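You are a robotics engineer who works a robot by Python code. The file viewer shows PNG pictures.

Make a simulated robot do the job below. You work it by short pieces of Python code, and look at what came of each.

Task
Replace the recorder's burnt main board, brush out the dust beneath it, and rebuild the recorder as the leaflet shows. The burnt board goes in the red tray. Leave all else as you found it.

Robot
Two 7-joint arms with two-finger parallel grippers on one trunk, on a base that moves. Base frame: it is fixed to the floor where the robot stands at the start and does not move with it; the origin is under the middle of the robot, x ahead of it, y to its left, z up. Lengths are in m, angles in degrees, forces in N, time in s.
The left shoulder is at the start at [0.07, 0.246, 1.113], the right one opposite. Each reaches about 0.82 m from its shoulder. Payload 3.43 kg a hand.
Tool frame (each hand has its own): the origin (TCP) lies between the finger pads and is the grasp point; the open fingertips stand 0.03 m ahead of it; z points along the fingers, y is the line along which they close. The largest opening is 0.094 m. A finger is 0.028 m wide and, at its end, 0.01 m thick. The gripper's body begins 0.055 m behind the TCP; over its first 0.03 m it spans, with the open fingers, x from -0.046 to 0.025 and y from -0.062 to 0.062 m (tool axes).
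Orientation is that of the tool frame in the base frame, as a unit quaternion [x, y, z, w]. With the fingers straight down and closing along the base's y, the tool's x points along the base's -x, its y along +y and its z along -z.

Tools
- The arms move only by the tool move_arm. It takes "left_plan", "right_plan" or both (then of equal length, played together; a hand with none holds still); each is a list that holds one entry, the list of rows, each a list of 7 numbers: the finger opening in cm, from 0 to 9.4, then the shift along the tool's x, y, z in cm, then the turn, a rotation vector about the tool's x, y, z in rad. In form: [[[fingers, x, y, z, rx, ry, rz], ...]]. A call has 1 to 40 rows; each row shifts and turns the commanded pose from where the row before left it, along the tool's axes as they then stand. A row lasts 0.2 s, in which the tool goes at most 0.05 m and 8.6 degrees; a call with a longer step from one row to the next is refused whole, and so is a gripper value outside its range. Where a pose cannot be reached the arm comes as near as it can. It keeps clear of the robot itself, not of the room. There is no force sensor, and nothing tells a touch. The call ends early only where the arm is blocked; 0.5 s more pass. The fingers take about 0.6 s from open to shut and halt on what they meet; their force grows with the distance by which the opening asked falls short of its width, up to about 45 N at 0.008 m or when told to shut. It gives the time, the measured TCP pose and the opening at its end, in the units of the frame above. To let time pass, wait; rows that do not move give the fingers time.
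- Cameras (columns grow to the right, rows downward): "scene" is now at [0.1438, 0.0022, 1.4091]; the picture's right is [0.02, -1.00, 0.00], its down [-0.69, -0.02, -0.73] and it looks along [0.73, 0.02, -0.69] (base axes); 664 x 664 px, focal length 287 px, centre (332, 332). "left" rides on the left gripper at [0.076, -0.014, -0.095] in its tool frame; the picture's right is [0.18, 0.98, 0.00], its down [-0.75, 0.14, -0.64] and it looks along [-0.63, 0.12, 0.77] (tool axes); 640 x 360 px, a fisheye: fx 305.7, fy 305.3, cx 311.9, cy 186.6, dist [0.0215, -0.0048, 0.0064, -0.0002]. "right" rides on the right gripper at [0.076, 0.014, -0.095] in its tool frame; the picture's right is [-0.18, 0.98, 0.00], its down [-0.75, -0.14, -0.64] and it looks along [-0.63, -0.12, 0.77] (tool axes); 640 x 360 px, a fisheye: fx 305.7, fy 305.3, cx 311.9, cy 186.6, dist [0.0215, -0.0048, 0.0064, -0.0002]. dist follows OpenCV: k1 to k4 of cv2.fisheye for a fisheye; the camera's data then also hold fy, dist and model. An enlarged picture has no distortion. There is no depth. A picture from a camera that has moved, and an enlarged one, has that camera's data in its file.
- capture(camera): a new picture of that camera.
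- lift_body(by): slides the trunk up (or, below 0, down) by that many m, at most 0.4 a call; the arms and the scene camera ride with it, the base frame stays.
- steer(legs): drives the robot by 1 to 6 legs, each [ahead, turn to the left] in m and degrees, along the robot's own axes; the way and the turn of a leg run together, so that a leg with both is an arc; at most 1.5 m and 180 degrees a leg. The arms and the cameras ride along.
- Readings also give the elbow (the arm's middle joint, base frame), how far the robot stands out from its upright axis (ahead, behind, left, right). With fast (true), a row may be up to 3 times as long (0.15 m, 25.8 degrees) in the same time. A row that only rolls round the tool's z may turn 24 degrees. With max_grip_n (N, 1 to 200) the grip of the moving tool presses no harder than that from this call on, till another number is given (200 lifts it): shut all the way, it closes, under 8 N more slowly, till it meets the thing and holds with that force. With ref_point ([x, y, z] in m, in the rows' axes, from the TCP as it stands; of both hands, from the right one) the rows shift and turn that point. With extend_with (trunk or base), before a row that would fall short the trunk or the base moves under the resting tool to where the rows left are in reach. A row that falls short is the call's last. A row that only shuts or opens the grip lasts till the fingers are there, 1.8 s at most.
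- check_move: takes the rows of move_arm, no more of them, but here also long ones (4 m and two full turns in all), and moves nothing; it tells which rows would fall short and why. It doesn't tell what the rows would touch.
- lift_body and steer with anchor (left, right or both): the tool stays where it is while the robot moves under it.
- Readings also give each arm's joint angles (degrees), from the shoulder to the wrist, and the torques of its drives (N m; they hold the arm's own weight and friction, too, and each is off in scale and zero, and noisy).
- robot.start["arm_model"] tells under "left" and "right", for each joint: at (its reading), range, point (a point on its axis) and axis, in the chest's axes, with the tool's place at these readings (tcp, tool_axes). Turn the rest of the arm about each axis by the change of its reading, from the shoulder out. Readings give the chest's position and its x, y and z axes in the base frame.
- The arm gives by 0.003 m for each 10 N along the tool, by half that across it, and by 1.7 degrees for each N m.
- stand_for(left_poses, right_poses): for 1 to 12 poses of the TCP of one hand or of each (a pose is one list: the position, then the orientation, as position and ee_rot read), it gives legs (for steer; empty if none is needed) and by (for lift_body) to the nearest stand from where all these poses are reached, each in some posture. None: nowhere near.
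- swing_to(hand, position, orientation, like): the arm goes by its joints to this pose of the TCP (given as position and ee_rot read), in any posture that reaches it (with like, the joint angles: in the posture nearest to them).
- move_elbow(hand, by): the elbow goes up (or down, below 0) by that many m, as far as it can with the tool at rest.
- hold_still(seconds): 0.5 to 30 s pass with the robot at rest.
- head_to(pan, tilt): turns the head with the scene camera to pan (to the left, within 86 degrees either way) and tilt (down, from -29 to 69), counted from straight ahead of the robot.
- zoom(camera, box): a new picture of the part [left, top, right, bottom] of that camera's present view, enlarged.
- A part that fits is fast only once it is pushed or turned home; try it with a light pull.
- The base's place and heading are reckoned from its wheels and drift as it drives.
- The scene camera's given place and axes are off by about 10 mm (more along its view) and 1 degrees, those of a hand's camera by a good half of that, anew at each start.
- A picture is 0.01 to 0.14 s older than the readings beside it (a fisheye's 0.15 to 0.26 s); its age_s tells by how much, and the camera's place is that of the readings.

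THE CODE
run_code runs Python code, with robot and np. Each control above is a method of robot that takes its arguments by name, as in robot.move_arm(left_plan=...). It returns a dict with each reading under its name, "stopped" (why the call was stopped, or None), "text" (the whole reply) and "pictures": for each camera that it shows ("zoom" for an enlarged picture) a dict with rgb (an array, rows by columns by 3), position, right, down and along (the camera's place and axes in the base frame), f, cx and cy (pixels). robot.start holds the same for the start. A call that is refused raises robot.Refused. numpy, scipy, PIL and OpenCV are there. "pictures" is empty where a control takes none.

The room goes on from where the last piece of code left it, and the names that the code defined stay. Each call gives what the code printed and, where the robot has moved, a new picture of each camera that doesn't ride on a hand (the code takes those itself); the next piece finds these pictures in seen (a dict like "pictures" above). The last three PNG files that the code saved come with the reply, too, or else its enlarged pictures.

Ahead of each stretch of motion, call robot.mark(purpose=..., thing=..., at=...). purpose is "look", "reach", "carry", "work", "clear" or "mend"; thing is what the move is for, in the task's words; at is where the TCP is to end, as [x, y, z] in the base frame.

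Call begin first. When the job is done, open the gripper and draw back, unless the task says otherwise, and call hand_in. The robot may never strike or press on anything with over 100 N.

Request:
begin()

```text
The code runs in /workdir/runs/start0.
t: 0.0
left_position: [0.4197, 0.0609, 1.0767]
left_ee_rot: [-0.001, 1.0, 0.0, 0.001]
left_width: 0.094
left_joint angles: [137.3, 27.2, 64.9, 105.8, 100.6, 96.7, -143.5]
left_joint torques: [13.31, 1.19, 7.7, -3.54, -0.16, -0.03, 0.25]
left_elbow: [0.2596, 0.355, 1.3042]
right_position: [0.3979, -0.2842, 0.9799]
right_ee_rot: [0.0, 1.0, 0.0, -0.001]
right_width: 0.0936
right_joint angles: [169.5, -4.5, -8.6, 126.8, 22.1, -50.9, -0.6]
right_joint torques: [8.87, -1.4, -0.61, -5.71, 0.04, 0.04, -0.01]
right_elbow: [0.1533, -0.2273, 1.3941]
trunk travel left (down, up): [-0.693, 0.147]
robot x, y, heading: [-0.0007, 0.0001, 0.1]
stands out: [0.479, 0.272, 0.425, 0.347]
chest position: [-0.0002, -0.0004, 1.1127]
chest axes: [[1.0, 0.0, -0.0001], [0.0, 1.0, 0.0], [0.0001, 0.0, 1.0]]
head pan, tilt: [1.3, 43.2]
at 0 s; pictures: scene
```

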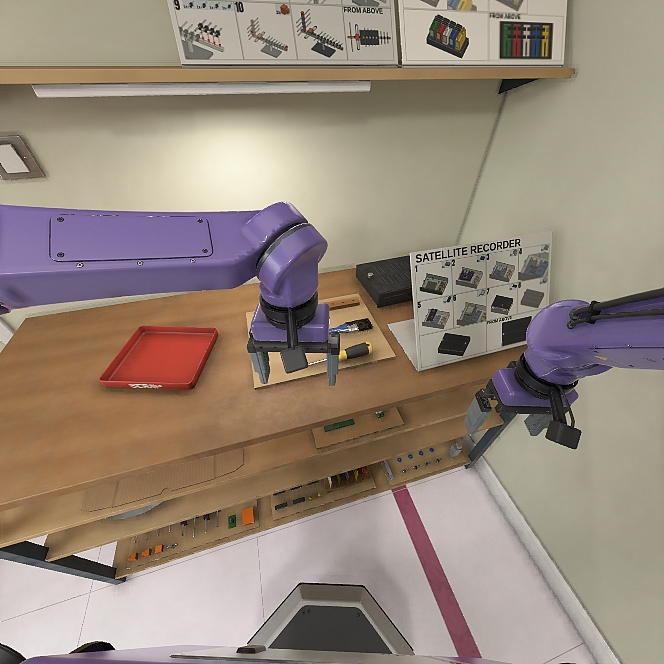

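```python
from PIL import Image
import json
def save(p,name):
    Image.fromarray(np.asarray(p['rgb']).astype(np.uint8)).save(name)
print(robot.start.keys())
print(robot.start['text'] if 'text' in robot.start else '')
r=robot.zoom(camera='scene',box=[400,225,560,385]); save(r['pictures']['zoom'],'z1.png'); print(r['text'])
r=robot.zoom(camera='scene',box=[230,240,430,440]); save(r['pictures']['zoom'],'z2.png')
r=robot.zoom(camera='scene',box=[260,380,480,540]); save(r['pictures']['zoom'],'z3.png')
print(robot.start['arm_model'])
```

```text
dict_keys(['stopped', 'text', 't', 'left_position', 'left_ee_rot', 'left_width', 'left_joint angles', 'left_joint torques', 'left_elbow', 'right_position', 'right_ee_rot', 'right_width', 'right_joint angles', 'right_joint torques', 'right_elbow', 'trunk travel left (down, up)', 'robot x, y, heading', 'stands out', 'chest position', 'chest axes', 'head pan, tilt', 'pictures', 'arm_model'])
t: 0.0
left_position: [0.4197, 0.0609, 1.0767]
left_ee_rot: [-0.001, 1.0, 0.0, 0.001]
left_width: 0.094
left_joint angles: [137.3, 27.2, 64.9, 105.8, 100.6, 96.7, -143.5]
left_joint torques: [13.31, 1.19, 7.7, -3.54, -0.16, -0.03, 0.25]
left_elbow: [0.2596, 0.355, 1.3042]
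right_position: [0.3979, -0.2842, 0.9799]
right_ee_rot: [0.0, 1.0, 0.0, -0.001]
right_width: 0.0936
right_joint angles: [169.5, -4.5, -8.6, 126.8, 22.1, -50.9, -0.6]
right_joint torques: [8.87, -1.4, -0.61, -5.71, 0.04, 0.04, -0.01]
right_elbow: [0.1533, -0.2273, 1.3941]
trunk travel left (down, up): [-0.693, 0.147]
robot x, y, heading: [-0.0007, 0.0001, 0.1]
stands out: [0.479, 0.272, 0.425, 0.347]
chest position: [-0.0002, -0.0004, 1.1127]
chest axes: [[1.0, 0.0, -0.0001], [0.0, 1.0, 0.0], [0.0001, 0.0, 1.0]]
head pan, tilt: [1.3, 43.2]
4.15 times; it has an f, cx and cy of its own
{'left': {'at': [137.33, 27.2, 64.92, 105.84, 100.56, 96.71, -143.52], 'range': [[-66.0, 170.0], [-23.0, 147.0], [-147.0, 147.0], [2.0, 144.0], [-164.0, 164.0], [-164.0, 164.0], [-172.0, 172.0]], 'point': [[0.0699, 0.1771, 0.0001], [0.0699, 0.2463, 0.0001], [0.1222, 0.286, 0.0569], [0.2619, 0.3548, 0.19], [0.3273, 0.265, 0.1914], [0.4195, 0.0603, 0.1546], [0.4195, 0.0603, 0.0996]], 'axis': [[0.0, -1.0, 0.0], [-0.7354, 0.0, 0.6777], [-0.6027, -0.4571, -0.654], [0.5348, 0.3769, -0.7563], [-0.4052, 0.8998, 0.1619], [0.5134, 0.697, 0.5006], [-0.0011, 0.0002, 1.0]], 'slides': [False, False, False, False, False, False, False], 'tcp': [0.4197, 0.0603, -0.0354], 'tool_axes': [[-1.0, -0.0013, -0.0011], [-0.0013, 1.0, -0.0002], [0.0011, -0.0002, -1.0]]}, 'right': {'at': [169.46, -4.54, -8.64, 126.8, 22.07, -50.94, -0.6], 'range': [[-66.0, 170.0], [-23.0, 147.0], [-147.0, 147.0], [2.0, 144.0], [-164.0, 164.0], [-164.0, 164.0], [-172.0, 172.0]], 'point': [[0.0699, -0.177, 0.0001], [0.0699, -0.2463, 0.0001], [0.0857, -0.2394, 0.0852], [0.1515, -0.2278, 0.2788], [0.2449, -0.2465, 0.2218], [0.3975, -0.2845, 0.0575], [0.3975, -0.2845, 0.0025]], 'axis': [[0.0, -1.0, 0.0], [0.9832, 0.0, -0.1827], [0.1822, 0.0792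, 0.9801], [0.1334, 0.9856, -0.1044], [0.6709, -0.1673, -0.7224], [-0.0088, -0.866, -0.4999], [0.0002, -0.0003, -1.0]], 'slides': [False, False, False, False, False, False, False], 'tcp': [0.3976, -0.2846, -0.1325], 'tool_axes': [[-1.0, -0.0001, -0.0002], [-0.0001, 1.0, -0.0003], [0.0002, -0.0003, -1.0]]}}
at 0 s; pictures: z1.png, z2.png, z3.png
```

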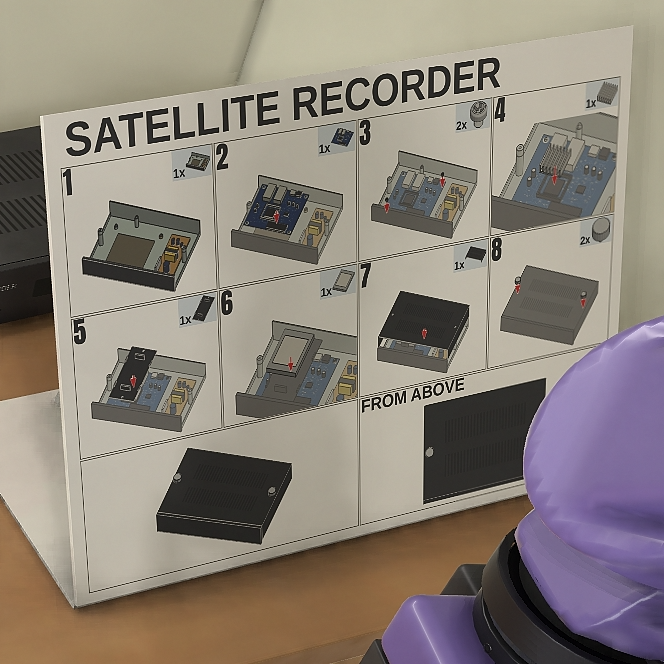

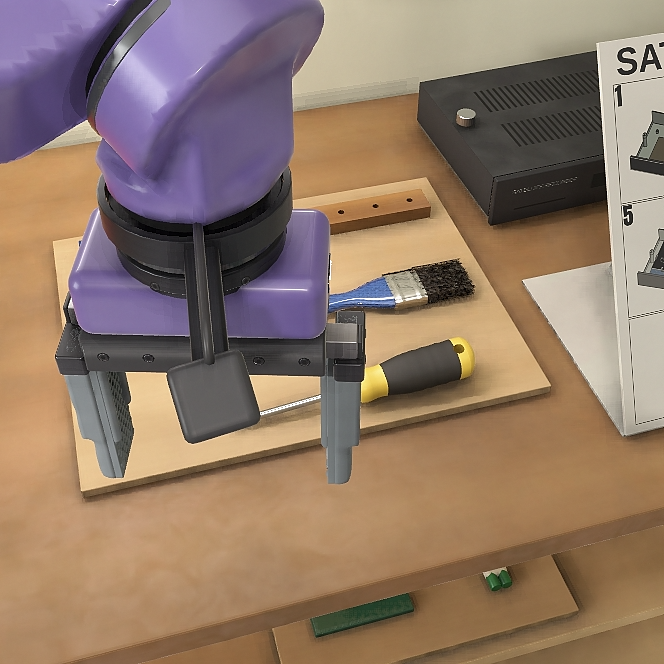

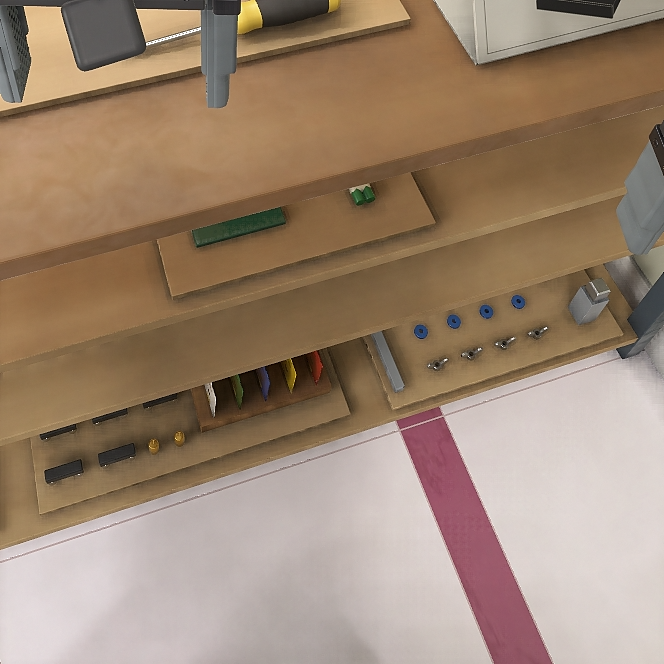

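```python
def zoom(cam,box,name=None):
    r=robot.zoom(camera=cam,box=[int(b) for b in box]); p=r['pictures']['zoom']
    if name: save(p,name)
    return p
ims=[]
for b in [[412,255,457,300],[450,250,495,295],[483,245,528,290],[515,240,560,285],[415,295,460,340],[450,290,495,335],[483,282,528,327],[515,275,560,320]]:
    try:
        p=zoom('scene',b); ims.append(p['rgb'])
    except Exception as e: print(e)
print([i.shape for i in ims])
Image.fromarray(np.vstack([np.hstack(ims[0:2]),np.hstack(ims[2:4])])).save('a.png')
Image.fromarray(np.vstack([np.hstack(ims[4:6]),np.hstack(ims[6:8])])).save('b.png')
pl=robot.capture(camera='left')['pictures']['left']; pr=robot.capture(camera='right')['pictures']['right']
Image.fromarray(np.vstack([pl['rgb'],pr['rgb']])).save('c.png')
print({k:v for k,v in pl.items() if k!='rgb'})
print({k:v for k,v in robot.start['pictures']['scene'].items() if k!='rgb'})
```

```text
[(664, 664, 3), (664, 664, 3), (664, 664, 3), (664, 664, 3), (664, 664, 3), (664, 664, 3), (664, 664, 3), (664, 664, 3)]
{'position': array([0.3441, 0.047 , 1.173 ]), 'right': array([-1.843e-01,  9.829e-01, -1.000e-04]), 'down': array([0.7532, 0.1413, 0.6423]), 'along': array([ 0.6314,  0.1183, -0.7664]), 'f': 305.7, 'cx': 311.9, 'cy': 186.6, 'fy': 305.3, 'dist': array([ 0.0215, -0.0048,  0.0064, -0.0002]), 'model': 'fisheye', 'age_s': 0.172}
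{'position': array([0.1438, 0.0022, 1.4091]), 'right': array([ 0.0233, -0.9997,  0.    ]), 'down': array([-0.685 , -0.0159, -0.7284]), 'along': array([ 0.7282,  0.017 , -0.6852]), 'f': 287.3, 'cx': 332.0, 'cy': 332.0, 'age_s': 0.035}
at 0 s; pictures: a.png, b.png, c.png
```

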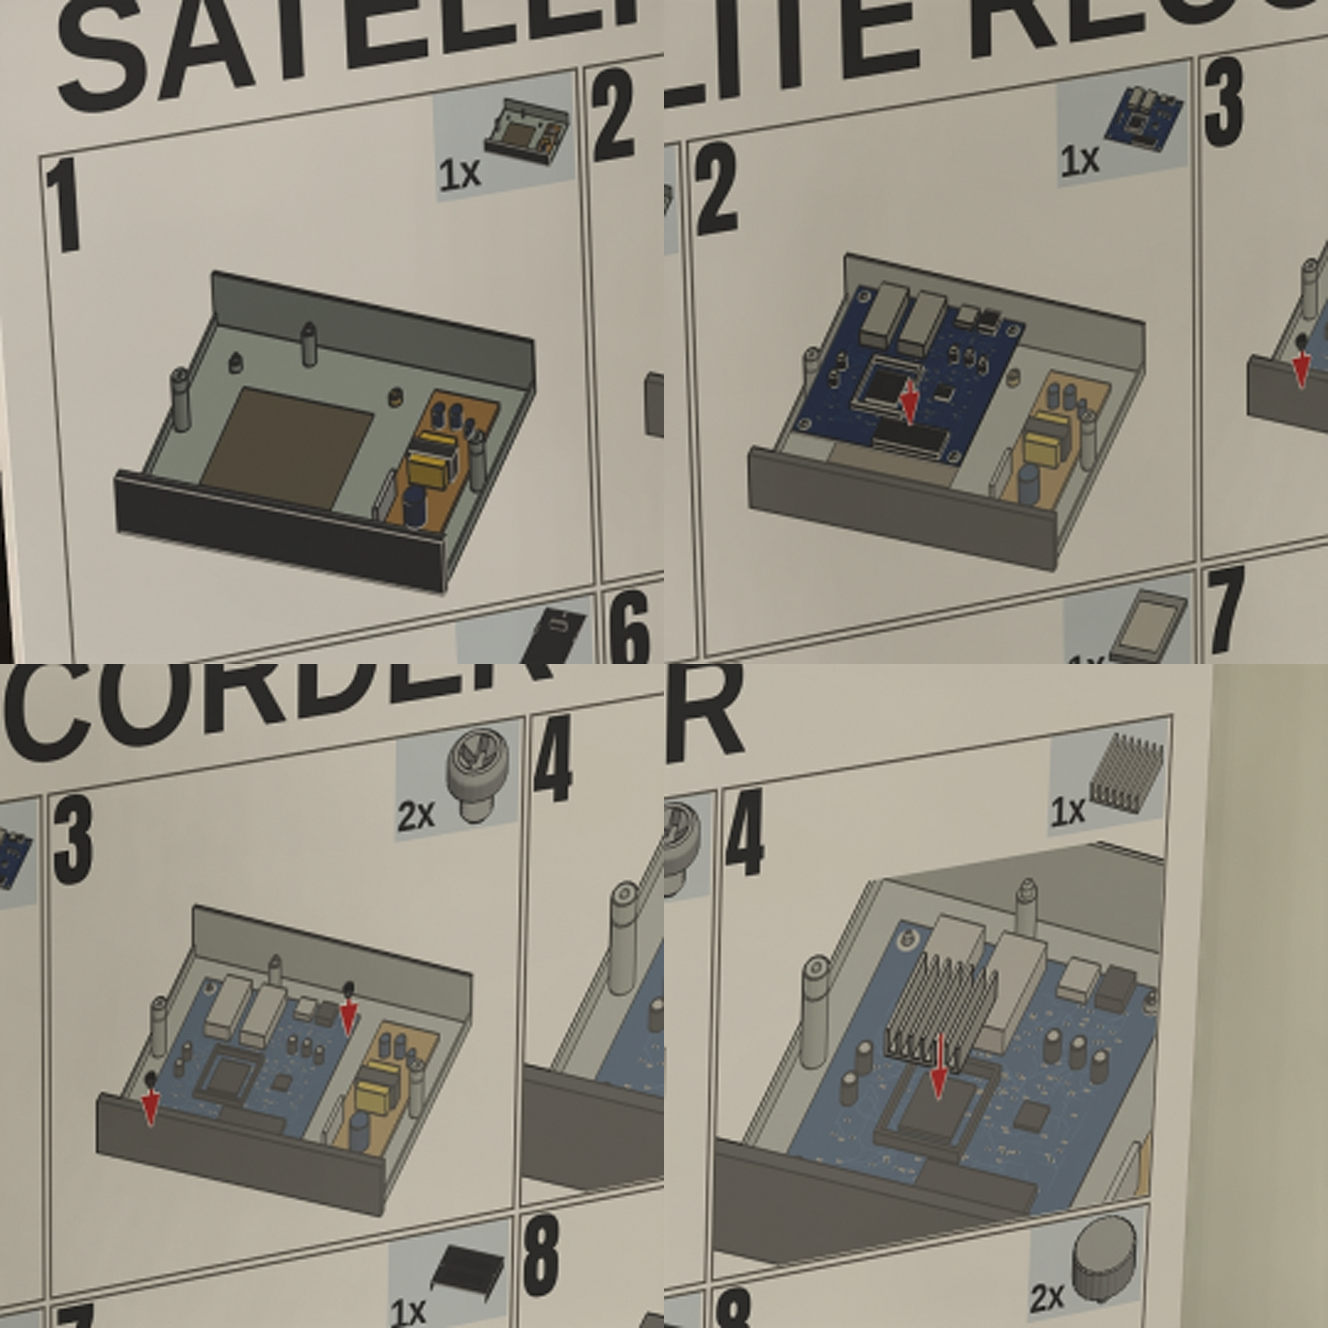

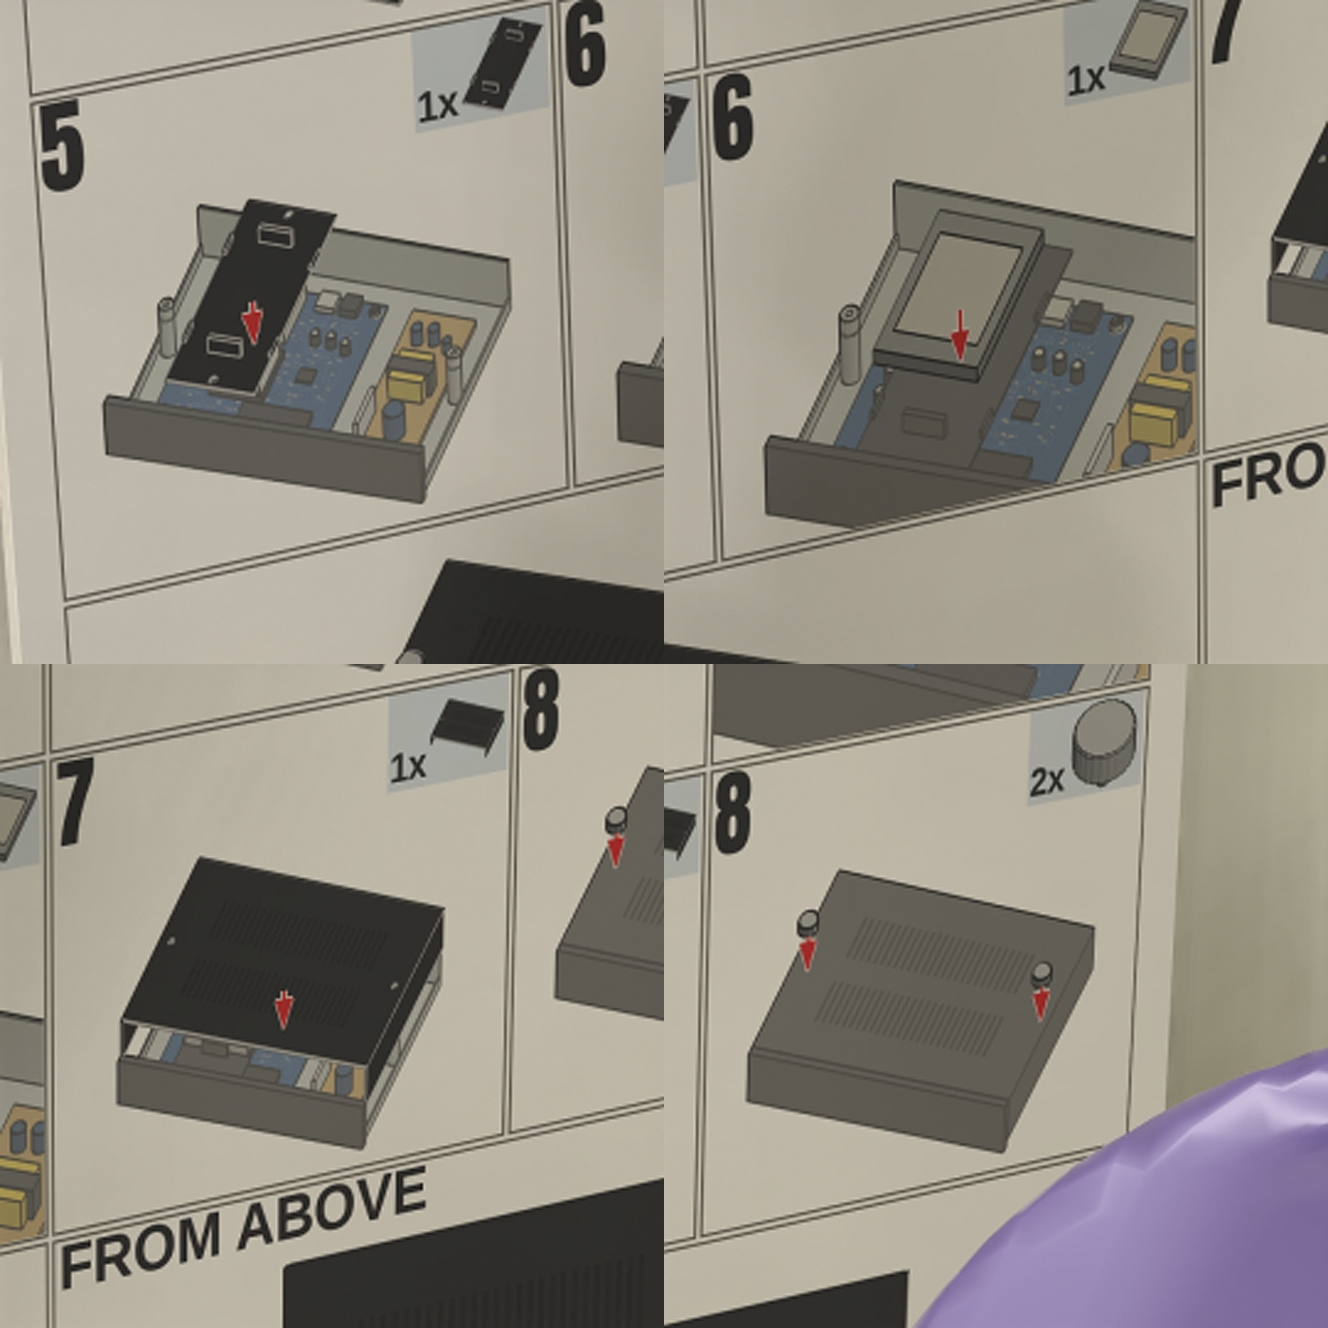

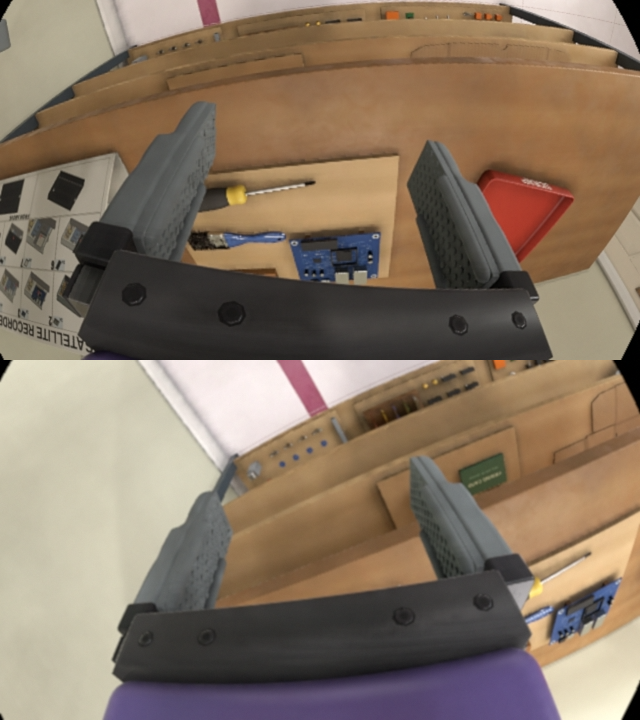

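```python
import time, cv2, datetime
from scipy.spatial.transform import Rotation as R
np.set_printoptions(precision=4,suppress=True,linewidth=160)
def ray(p,u,v):
    if p.get('model')=='fisheye':
        K=np.array([[p['f'],0,p['cx']],[0,p['fy'],p['cy']],[0,0,1]])
        xd=(u-p['cx'])/p['f']; yd=(v-p['cy'])/p['fy']; td=np.hypot(xd,yd); k=p['dist']; t=td
        for _ in range(20):
            t=td/(1+k[0]*t**2+k[1]*t**4+k[2]*t**6+k[3]*t**8)
        s=np.sin(t)/td if td>1e-9 else 1
        d=xd*s*np.array(p['right'])+yd*s*np.array(p['down'])+np.cos(t)*np.array(p['along'])
    else:
        d=(u-p['cx'])/p['f']*np.array(p['right'])+(v-p['cy'])/p.get('fy',p['f'])*np.array(p['down'])+np.array(p['along'])
    return np.array(p['position'],float),d/np.linalg.norm(d)
def proj(p,X):
    X=np.asarray(X,float)-np.array(p['position']); x=X@np.array(p['right']); y=X@np.array(p['down']); z=X@np.array(p['along'])
    if p.get('model')=='fisheye':
        r=np.hypot(x,y); t=np.arctan2(r,z); k=p['dist']; td=t*(1+k[0]*t**2+k[1]*t**4+k[2]*t**6+k[3]*t**8)
        return np.stack([p['cx']+p['f']*td*x/r,p['cy']+p['fy']*td*y/r],-1)
    return np.stack([p['cx']+p['f']*x/z,p['cy']+p.get('fy',p['f'])*y/z],-1)
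def onz(p,u,v,z):
    o,d=ray(p,u,v); return o+d*(z-o[2])/d[2]
def tri(*obs):
    A=np.zeros((3,3));b=np.zeros(3);rs=[ray(*o) for o in obs]
    for o,d in rs:
        M=np.eye(3)-np.outer(d,d);A+=M;b+=M@o
    X=np.linalg.solve(A,b)
    return X,[round(float(np.linalg.norm(np.cross(X-o,d))),4) for o,d in rs]
S0=robot.start['pictures']['scene']
z2=zoom('scene',[230,240,430,440])
# mat corners
print(tri((z2,84,490),(pl,398,156)))
print(tri((S0,104,389),(pl,573,177)))
print(tri((z2,627,434),(pl,116,153)))
a=zoom('scene',[340,240,430,330],'z1.png')
b=zoom('left',[160,130,420,300],'z2.png'); print({k:v for k,v in b.items() if k!='rgb'}, b['rgb'].shape)
c=zoom('scene',[90,290,230,430],'z3.png')
```

```text
(array([0.5128, 0.178 , 0.8921]), [0.0001, 0.0001])
(array([0.5003, 0.5103, 0.878 ]), [0.0093, 0.0093])
(array([ 0.6222, -0.212 ,  0.8242]), [0.0013, 0.0013])
{'position': array([0.3441, 0.047 , 1.173 ]), 'right': array([-0.1843,  0.9829, -0.0001]), 'down': array([0.7532, 0.1413, 0.6423]), 'along': array([ 0.6314,  0.1183, -0.7664]), 'f': 672.2, 'cx': 380.6, 'cy': 246.0, 'age_s': 0.172} (640, 640, 3)
at 0 s; pictures: z1.png, z2.png, z3.png
```

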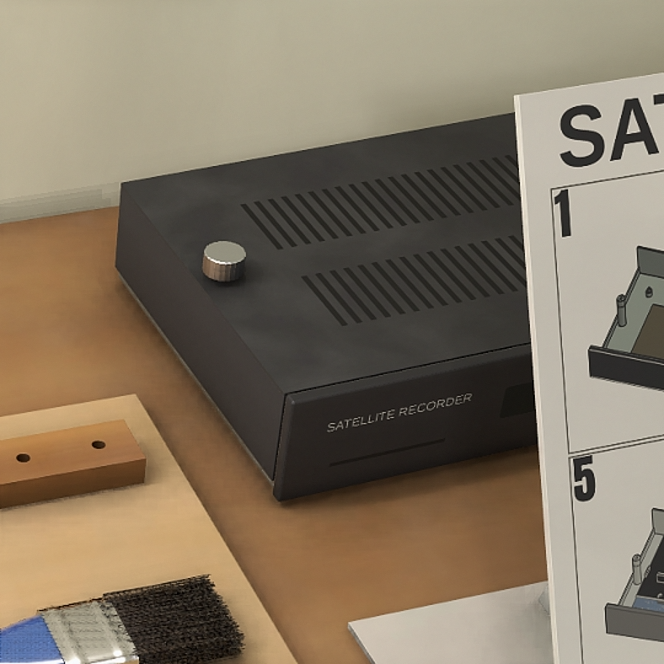

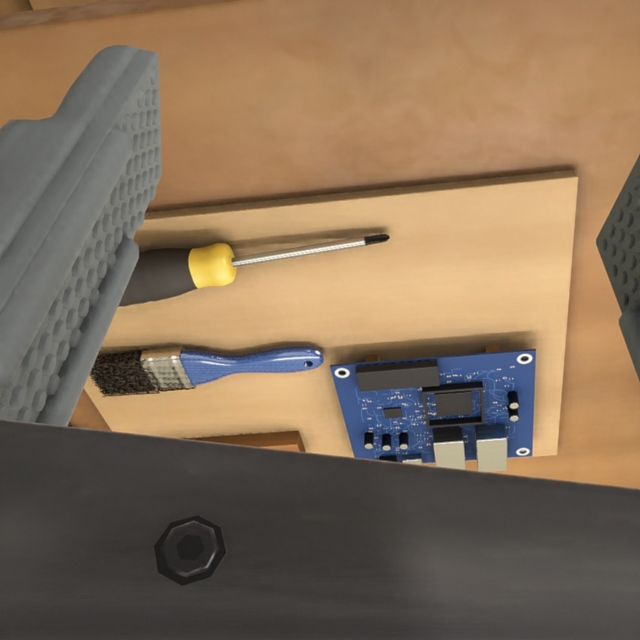

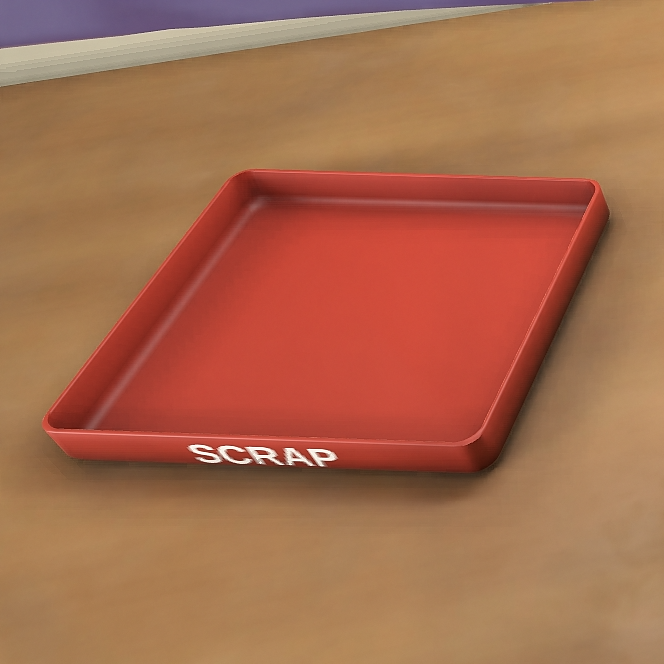

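```python
zr=zoom('right',[500,150,640,290],'z1.png')
zl=b
zs=zoom('scene',[240,300,400,400],'z2.png')
print({k:v for k,v in zr.items() if k!='rgb'})
```

```text
{'position': array([ 0.3206, -0.2693,  1.0759]), 'right': array([ 0.1852,  0.9827, -0.0017]), 'down': array([ 0.7533, -0.1408,  0.6423]), 'along': array([ 0.631 , -0.1203, -0.7664]), 'f': 561.3, 'cx': -394.6, 'cy': 211.1, 'age_s': 0.166}
at 0 s; pictures: z1.png, z2.png
```

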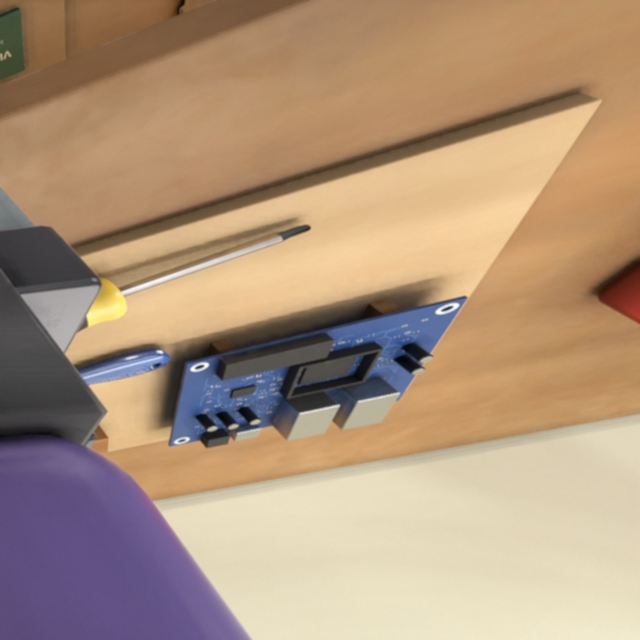

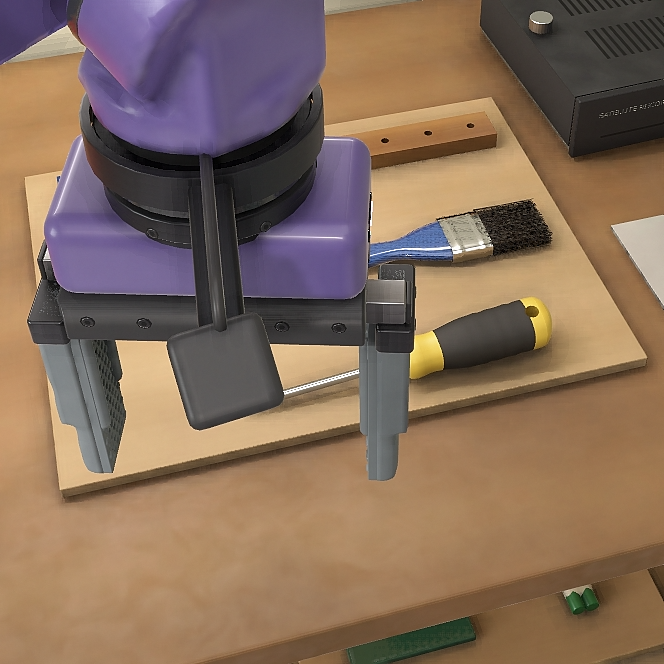

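```python
print('mat corner',tri((zl,577,177),(zr,601,101)), tri((zl,577,177),(zr,601,101),(zs,60,490)),tri((zr,601,101),(zs,60,490)))
print('tip',tri((zl,389,237),(zr,310,228)))
print('hole',tri((zl,342,372),(zr,199,367)),tri((zl,524,358),(zr,447,308)))
print('brush hole',tri((zl,309,364),(zr,153,364)))
for z in [0.83,0.85]:
    print('z',z)
    for n,(u,v) in dict(m1=(60,490),m2=(647,358),m3=(493,97),m4=(25,176)).items(): print(n,onz(zs,u,v,z+0.006))
    for n,(u,v) in dict(r_fl=(278,501),r_bl=(116,270),r_f2=(535,447),leafbase=(349,625)).items(): print(n,onz(a,u,v,z))
    for n,(u,v) in dict(edge1=(0,507),edge2=(480,380),back1=(25,319),back2=(355,268),leaf1=(418,372),leaf2=(526,345),trayfl=(104,388),trayfr=(193,390)).items(): print(n,onz(S0,u,v,z))
print('floor',[onz(S0,u,v,0) for u,v in [(120,583),(468,467),(600,664),(0,560)]])
```

```text
mat corner (array([0.56  , 0.2163, 0.8127]), [0.0006, 0.0006]) (array([0.5577, 0.2081, 0.8195]), [0.0049, 0.0035, 0.0062]) (array([0.5567, 0.2034, 0.8214]), [0.0041, 0.0041])
tip (array([0.6213, 0.1052, 0.8236]), [0.0015, 0.0015])
hole (array([0.7508, 0.0938, 0.8341]), [0.0028, 0.0028]) (array([0.7128, 0.2293, 0.8305]), [0.0028, 0.0028])
brush hole (array([0.7526, 0.068 , 0.8278]), [0.0035, 0.0035])
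z 0.83
m1 [0.5513 0.1987 0.836 ]
m2 [ 0.6623 -0.1564  0.836 ]
m3 [ 0.9464 -0.0701  0.836 ]
m4 [0.8363 0.2883 0.836 ]
r_fl [ 0.8762 -0.1283  0.83  ]
r_bl [ 1.0604 -0.0642  0.83  ]
r_f2 [ 0.9181 -0.2478  0.83  ]
leafbase [ 0.7953 -0.1498  0.83  ]
edge1 [0.2895 0.5986 0.83  ]
edge2 [ 0.5929 -0.3571  0.83  ]
back1 [0.7958 0.9664 0.83  ]
back2 [ 1.1213 -0.0637  0.83  ]
leaf1 [ 0.6148 -0.2072  0.83  ]
leaf2 [ 0.7187 -0.529   0.83  ]
trayfl [0.5472 0.5674 0.83  ]
trayfr [0.5464 0.3483 0.83  ]
z 0.85
m1 [0.537  0.1919 0.856 ]
m2 [ 0.6442 -0.1509  0.856 ]
m3 [ 0.9184 -0.0676  0.856 ]
m4 [0.8121 0.2783 0.856 ]
r_fl [ 0.8509 -0.1238  0.85  ]
r_bl [ 1.0288 -0.0619  0.85  ]
r_f2 [ 0.8913 -0.2392  0.85  ]
leafbase [ 0.7728 -0.1446  0.85  ]
edge1 [0.2845 0.578  0.85  ]
edge2 [ 0.5774 -0.3447  0.85  ]
back1 [0.7732 0.9331 0.85  ]
back2 [ 1.0875 -0.0614  0.85  ]
leaf1 [ 0.5986 -0.2     0.85  ]
leaf2 [ 0.6988 -0.5107  0.85  ]
trayfl [0.5333 0.5478 0.85  ]
trayfr [0.5325 0.3364 0.85  ]
floor [array([0.2638, 0.7921, 0.    ]), array([ 0.7162, -0.6337,  0.    ]), array([ 0.1054, -0.8596,  0.    ]), array([0.3197, 1.2957, 0.    ])]
at 0 s; pictures: none, as the robot has not moved
```

```python
q1=zoom('scene',[370,400,500,530],'z1.png')
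q2=zoom('right',[200,0,360,160],'z2.png')
q3=zoom('left',[0,120,200,360],'z3.png')
```

```text
at 0 s; pictures: z1.png, z2.png, z3.png
```

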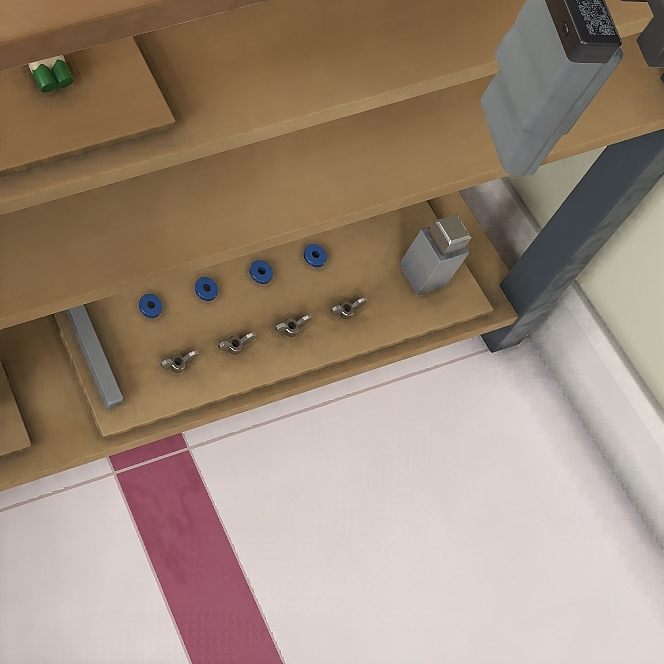

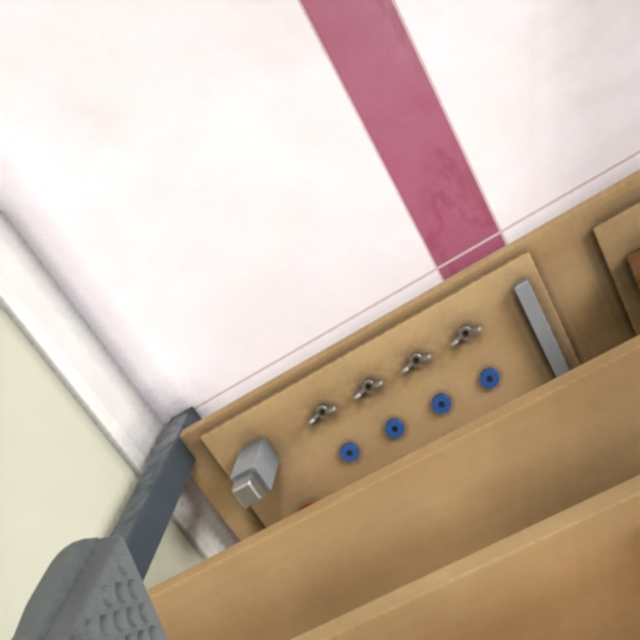

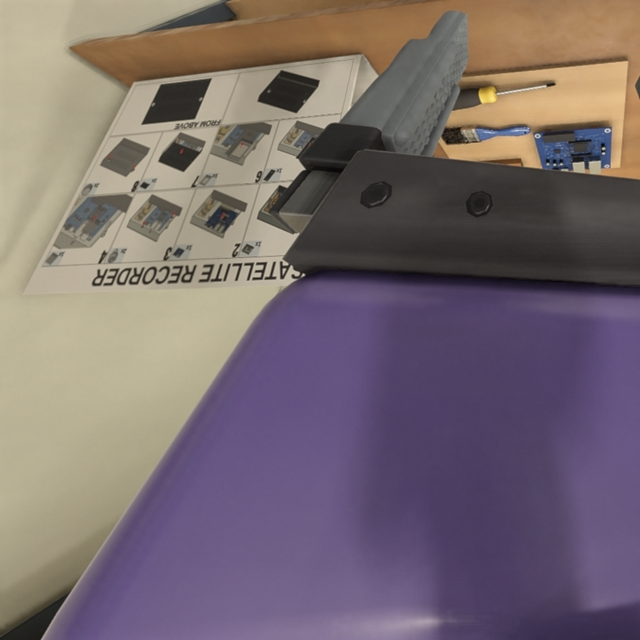

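```python
TH=np.radians(17.5)
Rb=R.from_euler('z',TH).as_matrix()
def B(X): return Rb.T@np.asarray(X,float)
def W(X): return Rb@np.asarray(X,float)
z1=zoom('scene',[400,225,560,385])
def tb(*o):
    X,e=tri(*o); return B(X),e
print('leaf top right',tb((z1,634,26),(q3,22,295)))
print('leaf bottom left',tb((z1,75,605),(q3,363,54)))
print('shelf brd',tb((q1,106,436),(q2,530,253)),tb((q1,492,310),(q2,200,435)))
print('leg',tb((q1,492,351),(q2,193,408)), B(onz(q1,492,351,0)),B(onz(q2,193,408,0)))
print('tape',B(onz(q1,114,472,0)),B(onz(q2,497,233,0)))
for z in [0.805,0.815]:
  print(z)
  for n,(u,v) in dict(r_fl=(278,501),r_bl=(116,270),r_f2=(535,447),leafbase=(349,625)).items(): print(n,B(onz(a,u,v,z)))
  for n,(u,v) in dict(edge1=(0,507),edge2=(480,380),back1=(25,319),back2=(355,268),leaf1=(418,372),leaf2=(526,345),trayfl=(104,388),trayfr=(193,390),traybr=(217,336),traybl=(141,333)).items(): print(n,B(onz(S0,u,v,z)))
  for n,(u,v) in dict(m1=(60,490),m2=(647,358),m3=(493,97),m4=(25,176)).items(): print(n,B(onz(zs,u,v,z+0.006)))
  print('left cam: corner',B(onz(q3,69,47,z)),'leaf',B(onz(q3,363,54,z)),B(onz(q3,132,82,z)), 'mat',B(onz(zl,577,177,z+.006)),B(onz(zl,557,455,z+.006)))
  print('right cam mat',B(onz(zr,601,101,z+.006)),B(onz(zr,108,451,z+.006)), 'edge',B(onz(zr,0,128,z)),B(onz(zr,310,0,z)))
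for h in [0.855,0.865]:
    print(h,[B(onz(a,u,v,h)) for u,v in [(287,395),(121,183),(530,340),(515,113)]],B(onz(a,224,252,h+0.012)))
print('wall base',B(onz(q1,545,362,0)),B(onz(q1,664,555,0)),B(onz(q2,165,425,0)),B(onz(q2,0,205,0)))
# arm model
AM=robot.start['arm_model']
def fk(hand,q,full=False):
    m=AM[hand]; T=np.eye(4); pts=[]
    for i in range(7):
        ax=np.array(m['axis'][i],float); ax/=np.linalg.norm(ax); p=np.array(m['point'][i])
        Ri=R.from_rotvec(ax*np.radians(q[i]-m['at'][i])).as_matrix()
        Ti=np.eye(4);Ti[:3,:3]=Ri;Ti[:3,3]=p-Ri@p
        pts.append((T@np.r_[p,1])[:3]); T=T@Ti
    P=(T@np.r_[m['tcp'],1])[:3]; Rm=T[:3,:3]@np.array(m['tool_axes']).T
    return (P,Rm,pts) if full else (P,Rm)
for q4 in [0,2,10,20,40,60,90]:
    q=list(AM['right']['at']);q[3]=q4;P,Rm,pts=fk('right',q,True);print(q4,np.linalg.norm(pts[5]-pts[1]))
```

```text
leaf top right (array([ 0.6782, -0.7977,  1.0878]), [0.0027, 0.0027])
leaf bottom left (array([ 0.5299, -0.3872,  0.8237]), [0.0018, 0.0018])
shelf brd (array([ 0.4932, -0.4092,  0.079 ]), [0.0053, 0.0053]) (array([ 0.5027, -0.807 ,  0.0407]), [0.0066, 0.0066])
leg (array([ 0.4926, -0.8296, -0.0409]), [0.0053, 0.0053]) [ 0.4878 -0.8073  0.    ] [ 0.4775 -0.8123  0.    ]
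tape [ 0.4911 -0.4256  0.    ] [ 0.4762 -0.4348  0.    ]
0.805
r_fl [ 0.8256 -0.4007  0.805 ]
r_bl [ 1.0289 -0.3948  0.805 ]
r_f2 [ 0.8297 -0.5327  0.805 ]
leafbase [ 0.7383 -0.3968  0.805 ]
edge1 [0.4698 0.5065 0.805 ]
edge2 [ 0.4719 -0.5395  0.805 ]
back1 [1.0889 0.7136 0.805 ]
back2 [ 1.0896 -0.4133  0.805 ]
leaf1 [ 0.5407 -0.3972  0.805 ]
leaf2 [ 0.5431 -0.75    0.805 ]
trayfl [0.7164 0.3946 0.805 ]
trayfr [0.647  0.1769 0.805 ]
traybr [0.8345 0.119  0.805 ]
traybl [0.9129 0.3422 0.805 ]
m1 [0.605  0.0266 0.811 ]
m2 [ 0.6041 -0.3617  0.811 ]
m3 [ 0.914 -0.365  0.811]
m4 [0.9168 0.0263 0.811 ]
left cam: corner [ 0.4672 -0.8761  0.805 ] leaf [ 0.5379 -0.4031  0.805 ] [ 0.5438 -0.8588  0.805 ] mat [0.6009 0.0381 0.811 ] [0.9209 0.0403 0.811 ]
right cam mat [0.6006 0.0402 0.811 ] [ 0.9106 -0.1757  0.811 ] edge [ 0.4752 -0.2375  0.805 ] [ 0.4672 -0.1017  0.805 ]
0.815
r_fl [ 0.8142 -0.3947  0.815 ]
r_bl [ 1.0142 -0.3889  0.815 ]
r_f2 [ 0.8183 -0.5246  0.815 ]
leafbase [ 0.7284 -0.3909  0.815 ]
edge1 [0.4643 0.4974 0.815 ]
edge2 [ 0.4664 -0.5312  0.815 ]
back1 [1.0731 0.7011 0.815 ]
back2 [ 1.0738 -0.4071  0.815 ]
leaf1 [ 0.5341 -0.3914  0.815 ]
leaf2 [ 0.5364 -0.7382  0.815 ]
trayfl [0.7068 0.3874 0.815 ]
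trayfr [0.6385 0.1733 0.815 ]
traybr [0.8229 0.1164 0.815 ]
traybl [0.9001 0.3359 0.815 ]
m1 [0.5972 0.0255 0.821 ]
m2 [ 0.5963 -0.3564  0.821 ]
m3 [ 0.901  -0.3596  0.821 ]
m4 [0.9038 0.0252 0.821 ]
left cam: corner [ 0.4638 -0.8539  0.815 ] leaf [ 0.5326 -0.3937  0.815 ] [ 0.5383 -0.8371  0.815 ] mat [0.5938 0.0354 0.821 ] [0.9049 0.0376 0.821 ]
right cam mat [0.5864 0.0253 0.821 ] [ 0.8847 -0.1824  0.821 ] edge [ 0.4659 -0.2417  0.815 ] [ 0.4583 -0.111   0.815 ]
0.855 [array([ 0.8377, -0.4042,  0.855 ]), array([ 1.031 , -0.3952,  0.855 ]), array([ 0.8465, -0.5284,  0.855 ]), array([ 1.0409, -0.6212,  0.855 ])] [ 0.938 -0.413  0.867]
0.865 [array([ 0.825 , -0.3977,  0.865 ]), array([ 1.0149, -0.3888,  0.865 ]), array([ 0.8337, -0.5196,  0.865 ]), array([ 1.0246, -0.6107,  0.865 ])] [ 0.9232 -0.4061  0.877 ]
wall base [ 0.4656 -0.8484  0.    ] [ 0.3022 -0.8458  0.    ] [ 0.4785 -0.8522  0.    ] [ 0.2238 -0.8529  0.    ]
0 0.6238788059750215
2 0.6248189579268227
10 0.6266840897759621
20 0.6247442707425189
40 0.6067258700308156
60 0.5703803404810903
90 0.4841138601341679
at 0 s; pictures: 024_zoom.png
```

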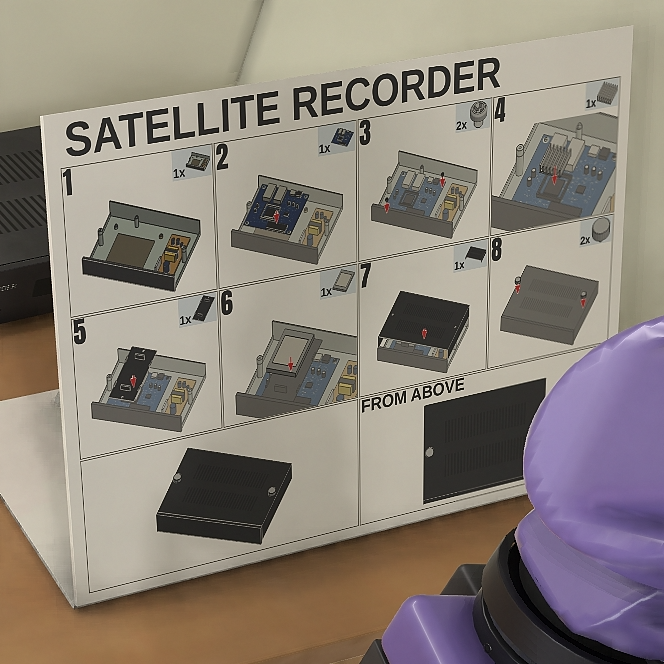

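```python
def onplane(p,u,v,axis,val):
    o,d=ray(p,u,v);o=B(o);d=B(d);return o+d*(val-o[axis])/d[axis]
s1=zoom('scene',[470,20,600,150],'z1.png')
s2=zoom('scene',[230,500,440,664],'z2.png')
s3=zoom('scene',[0,20,140,190],'z3.png')
print(onplane(S0,500,93,0,1.075))
for vv in [-0.80,-0.83,-0.85]: print(onplane(S0,575,77,1,vv),onplane(S0,575,68,1,vv))
for uu in [0.9,0.95,1.0]: print('lamp',onplane(S0,371,92,0,uu),onplane(S0,36,97,0,uu))
for h in [0.2,0.3,0.4]: print(h,[onz(S0,u,v,h)[:2] for u,v in [(300,583),(361,585),(248,643),(415,653)]])
```

```text
[ 1.075  -0.8391  1.3406]
[ 0.8094 -0.8     1.3843] [ 0.8191 -0.8     1.399 ]
[ 0.8359 -0.83    1.3833] [ 0.8461 -0.83    1.3986]
[ 0.8536 -0.85    1.3827] [ 0.864  -0.85    1.3983]
lamp [ 0.9    -0.351   1.3608] [0.9    0.2741 1.3644]
lamp [ 0.95   -0.3713  1.3577] [0.95   0.2948 1.3615]
lamp [ 1.     -0.3917  1.3545] [1.     0.3155 1.3585]
0.2 [array([0.2601, 0.1069]), array([ 0.2599, -0.087 ]), array([0.1273, 0.2418]), array([ 0.1193, -0.2314])]
0.3 [array([0.2505, 0.0983]), array([ 0.2503, -0.0797]), array([0.1287, 0.222 ]), array([ 0.1213, -0.212 ])]
0.4 [array([0.2409, 0.0896]), array([ 0.2407, -0.0723]), array([0.13  , 0.2022]), array([ 0.1233, -0.1927])]
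at 0 s; pictures: z1.png, z2.png, z3.png
```

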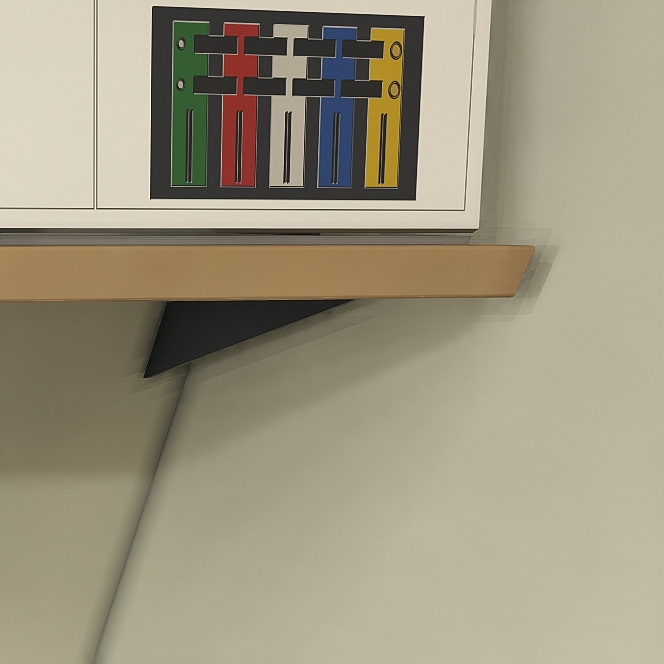

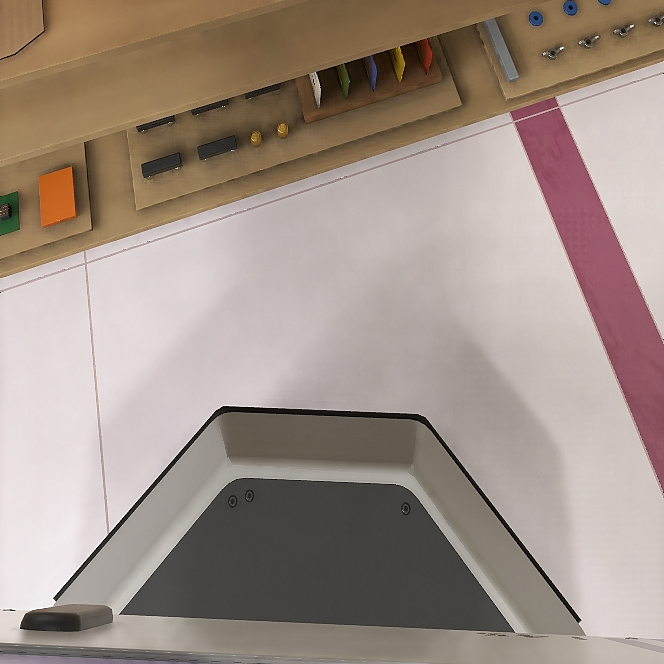

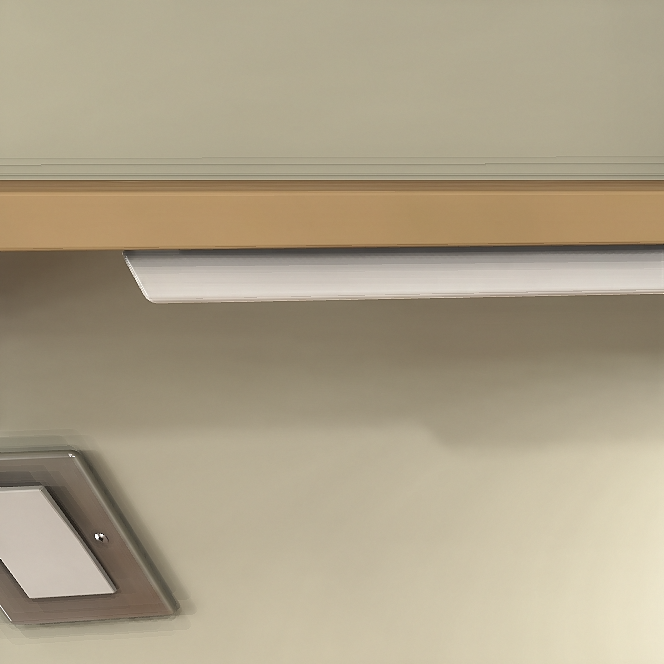

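```python
robot.mark(purpose='look',thing='floor beside the bench',at=[0.398,-0.284,0.98])
r=robot.head_to(pan=80,tilt=45); print(r['text']); 
pL=r['pictures'].get('scene') or robot.capture(camera='scene')['pictures']['scene']; save(pL,'l.png')
r=robot.head_to(pan=-80,tilt=50); 
pR=r['pictures'].get('scene') or robot.capture(camera='scene')['pictures']['scene']
print({k:v for k,v in pR.items() if k!='rgb'})
print('shelf edge', [B(onz(s2,u,v,0.09)) for u,v in [(0,277),(664,60)]],'nose',[onz(s2,u,v,0.09) for u,v in [(220,406),(427,413),(54,600),(581,621)]])
print('leaf tl',onplane(z1,41,115,1,-0.391))
```

```text
t: 1.9
left_position: [0.4197, 0.0609, 1.0767]
left_ee_rot: [-0.001, 1.0, 0.0, 0.001]
left_width: 0.094
left_joint angles: [137.3, 27.2, 64.9, 105.8, 100.6, 96.7, -143.5]
left_joint torques: [13.62, 1.19, 7.86, -3.54, -0.13, -0.04, 0.29]
left_elbow: [0.2596, 0.355, 1.3042]
right_position: [0.3979, -0.2842, 0.9799]
right_ee_rot: [0.0, 1.0, 0.0, -0.001]
right_width: 0.0936
right_joint angles: [169.5, -4.5, -8.6, 126.8, 22.1, -50.9, -0.6]
right_joint torques: [8.88, -1.4, -0.41, -5.67, 0.04, 0.06, -0.01]
right_elbow: [0.1533, -0.2273, 1.3941]
trunk travel left (down, up): [-0.693, 0.147]
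robot x, y, heading: [-0.0007, 0.0001, 0.1]
stands out: [0.479, 0.272, 0.425, 0.347]
chest position: [-0.0002, -0.0004, 1.1127]
chest axes: [[1.0, 0.0, -0.0001], [0.0, 1.0, 0.0], [0.0001, 0.0, 1.0]]
head pan, tilt: [80.0, 45.0]
{'position': array([ 0.0654, -0.0855,  1.3985]), 'right': array([-0.9845, -0.1753,  0.0001]), 'down': array([-0.1343,  0.7536, -0.6435]), 'along': array([ 0.1127, -0.6336, -0.7654]), 'f': 287.3, 'cx': 332.0, 'cy': 332.0, 'age_s': 0.052}
shelf edge [array([0.4829, 0.2597, 0.09  ]), array([ 0.4819, -0.636 ,  0.09  ])] nose [array([0.2722, 0.1181, 0.09  ]), array([ 0.2717, -0.1092,  0.09  ]), array([0.1241, 0.2661, 0.09  ]), array([ 0.1223, -0.2498,  0.09  ])]
leaf tl [ 0.6844 -0.391   1.0807]
at 5 s; pictures: scene, l.png
```

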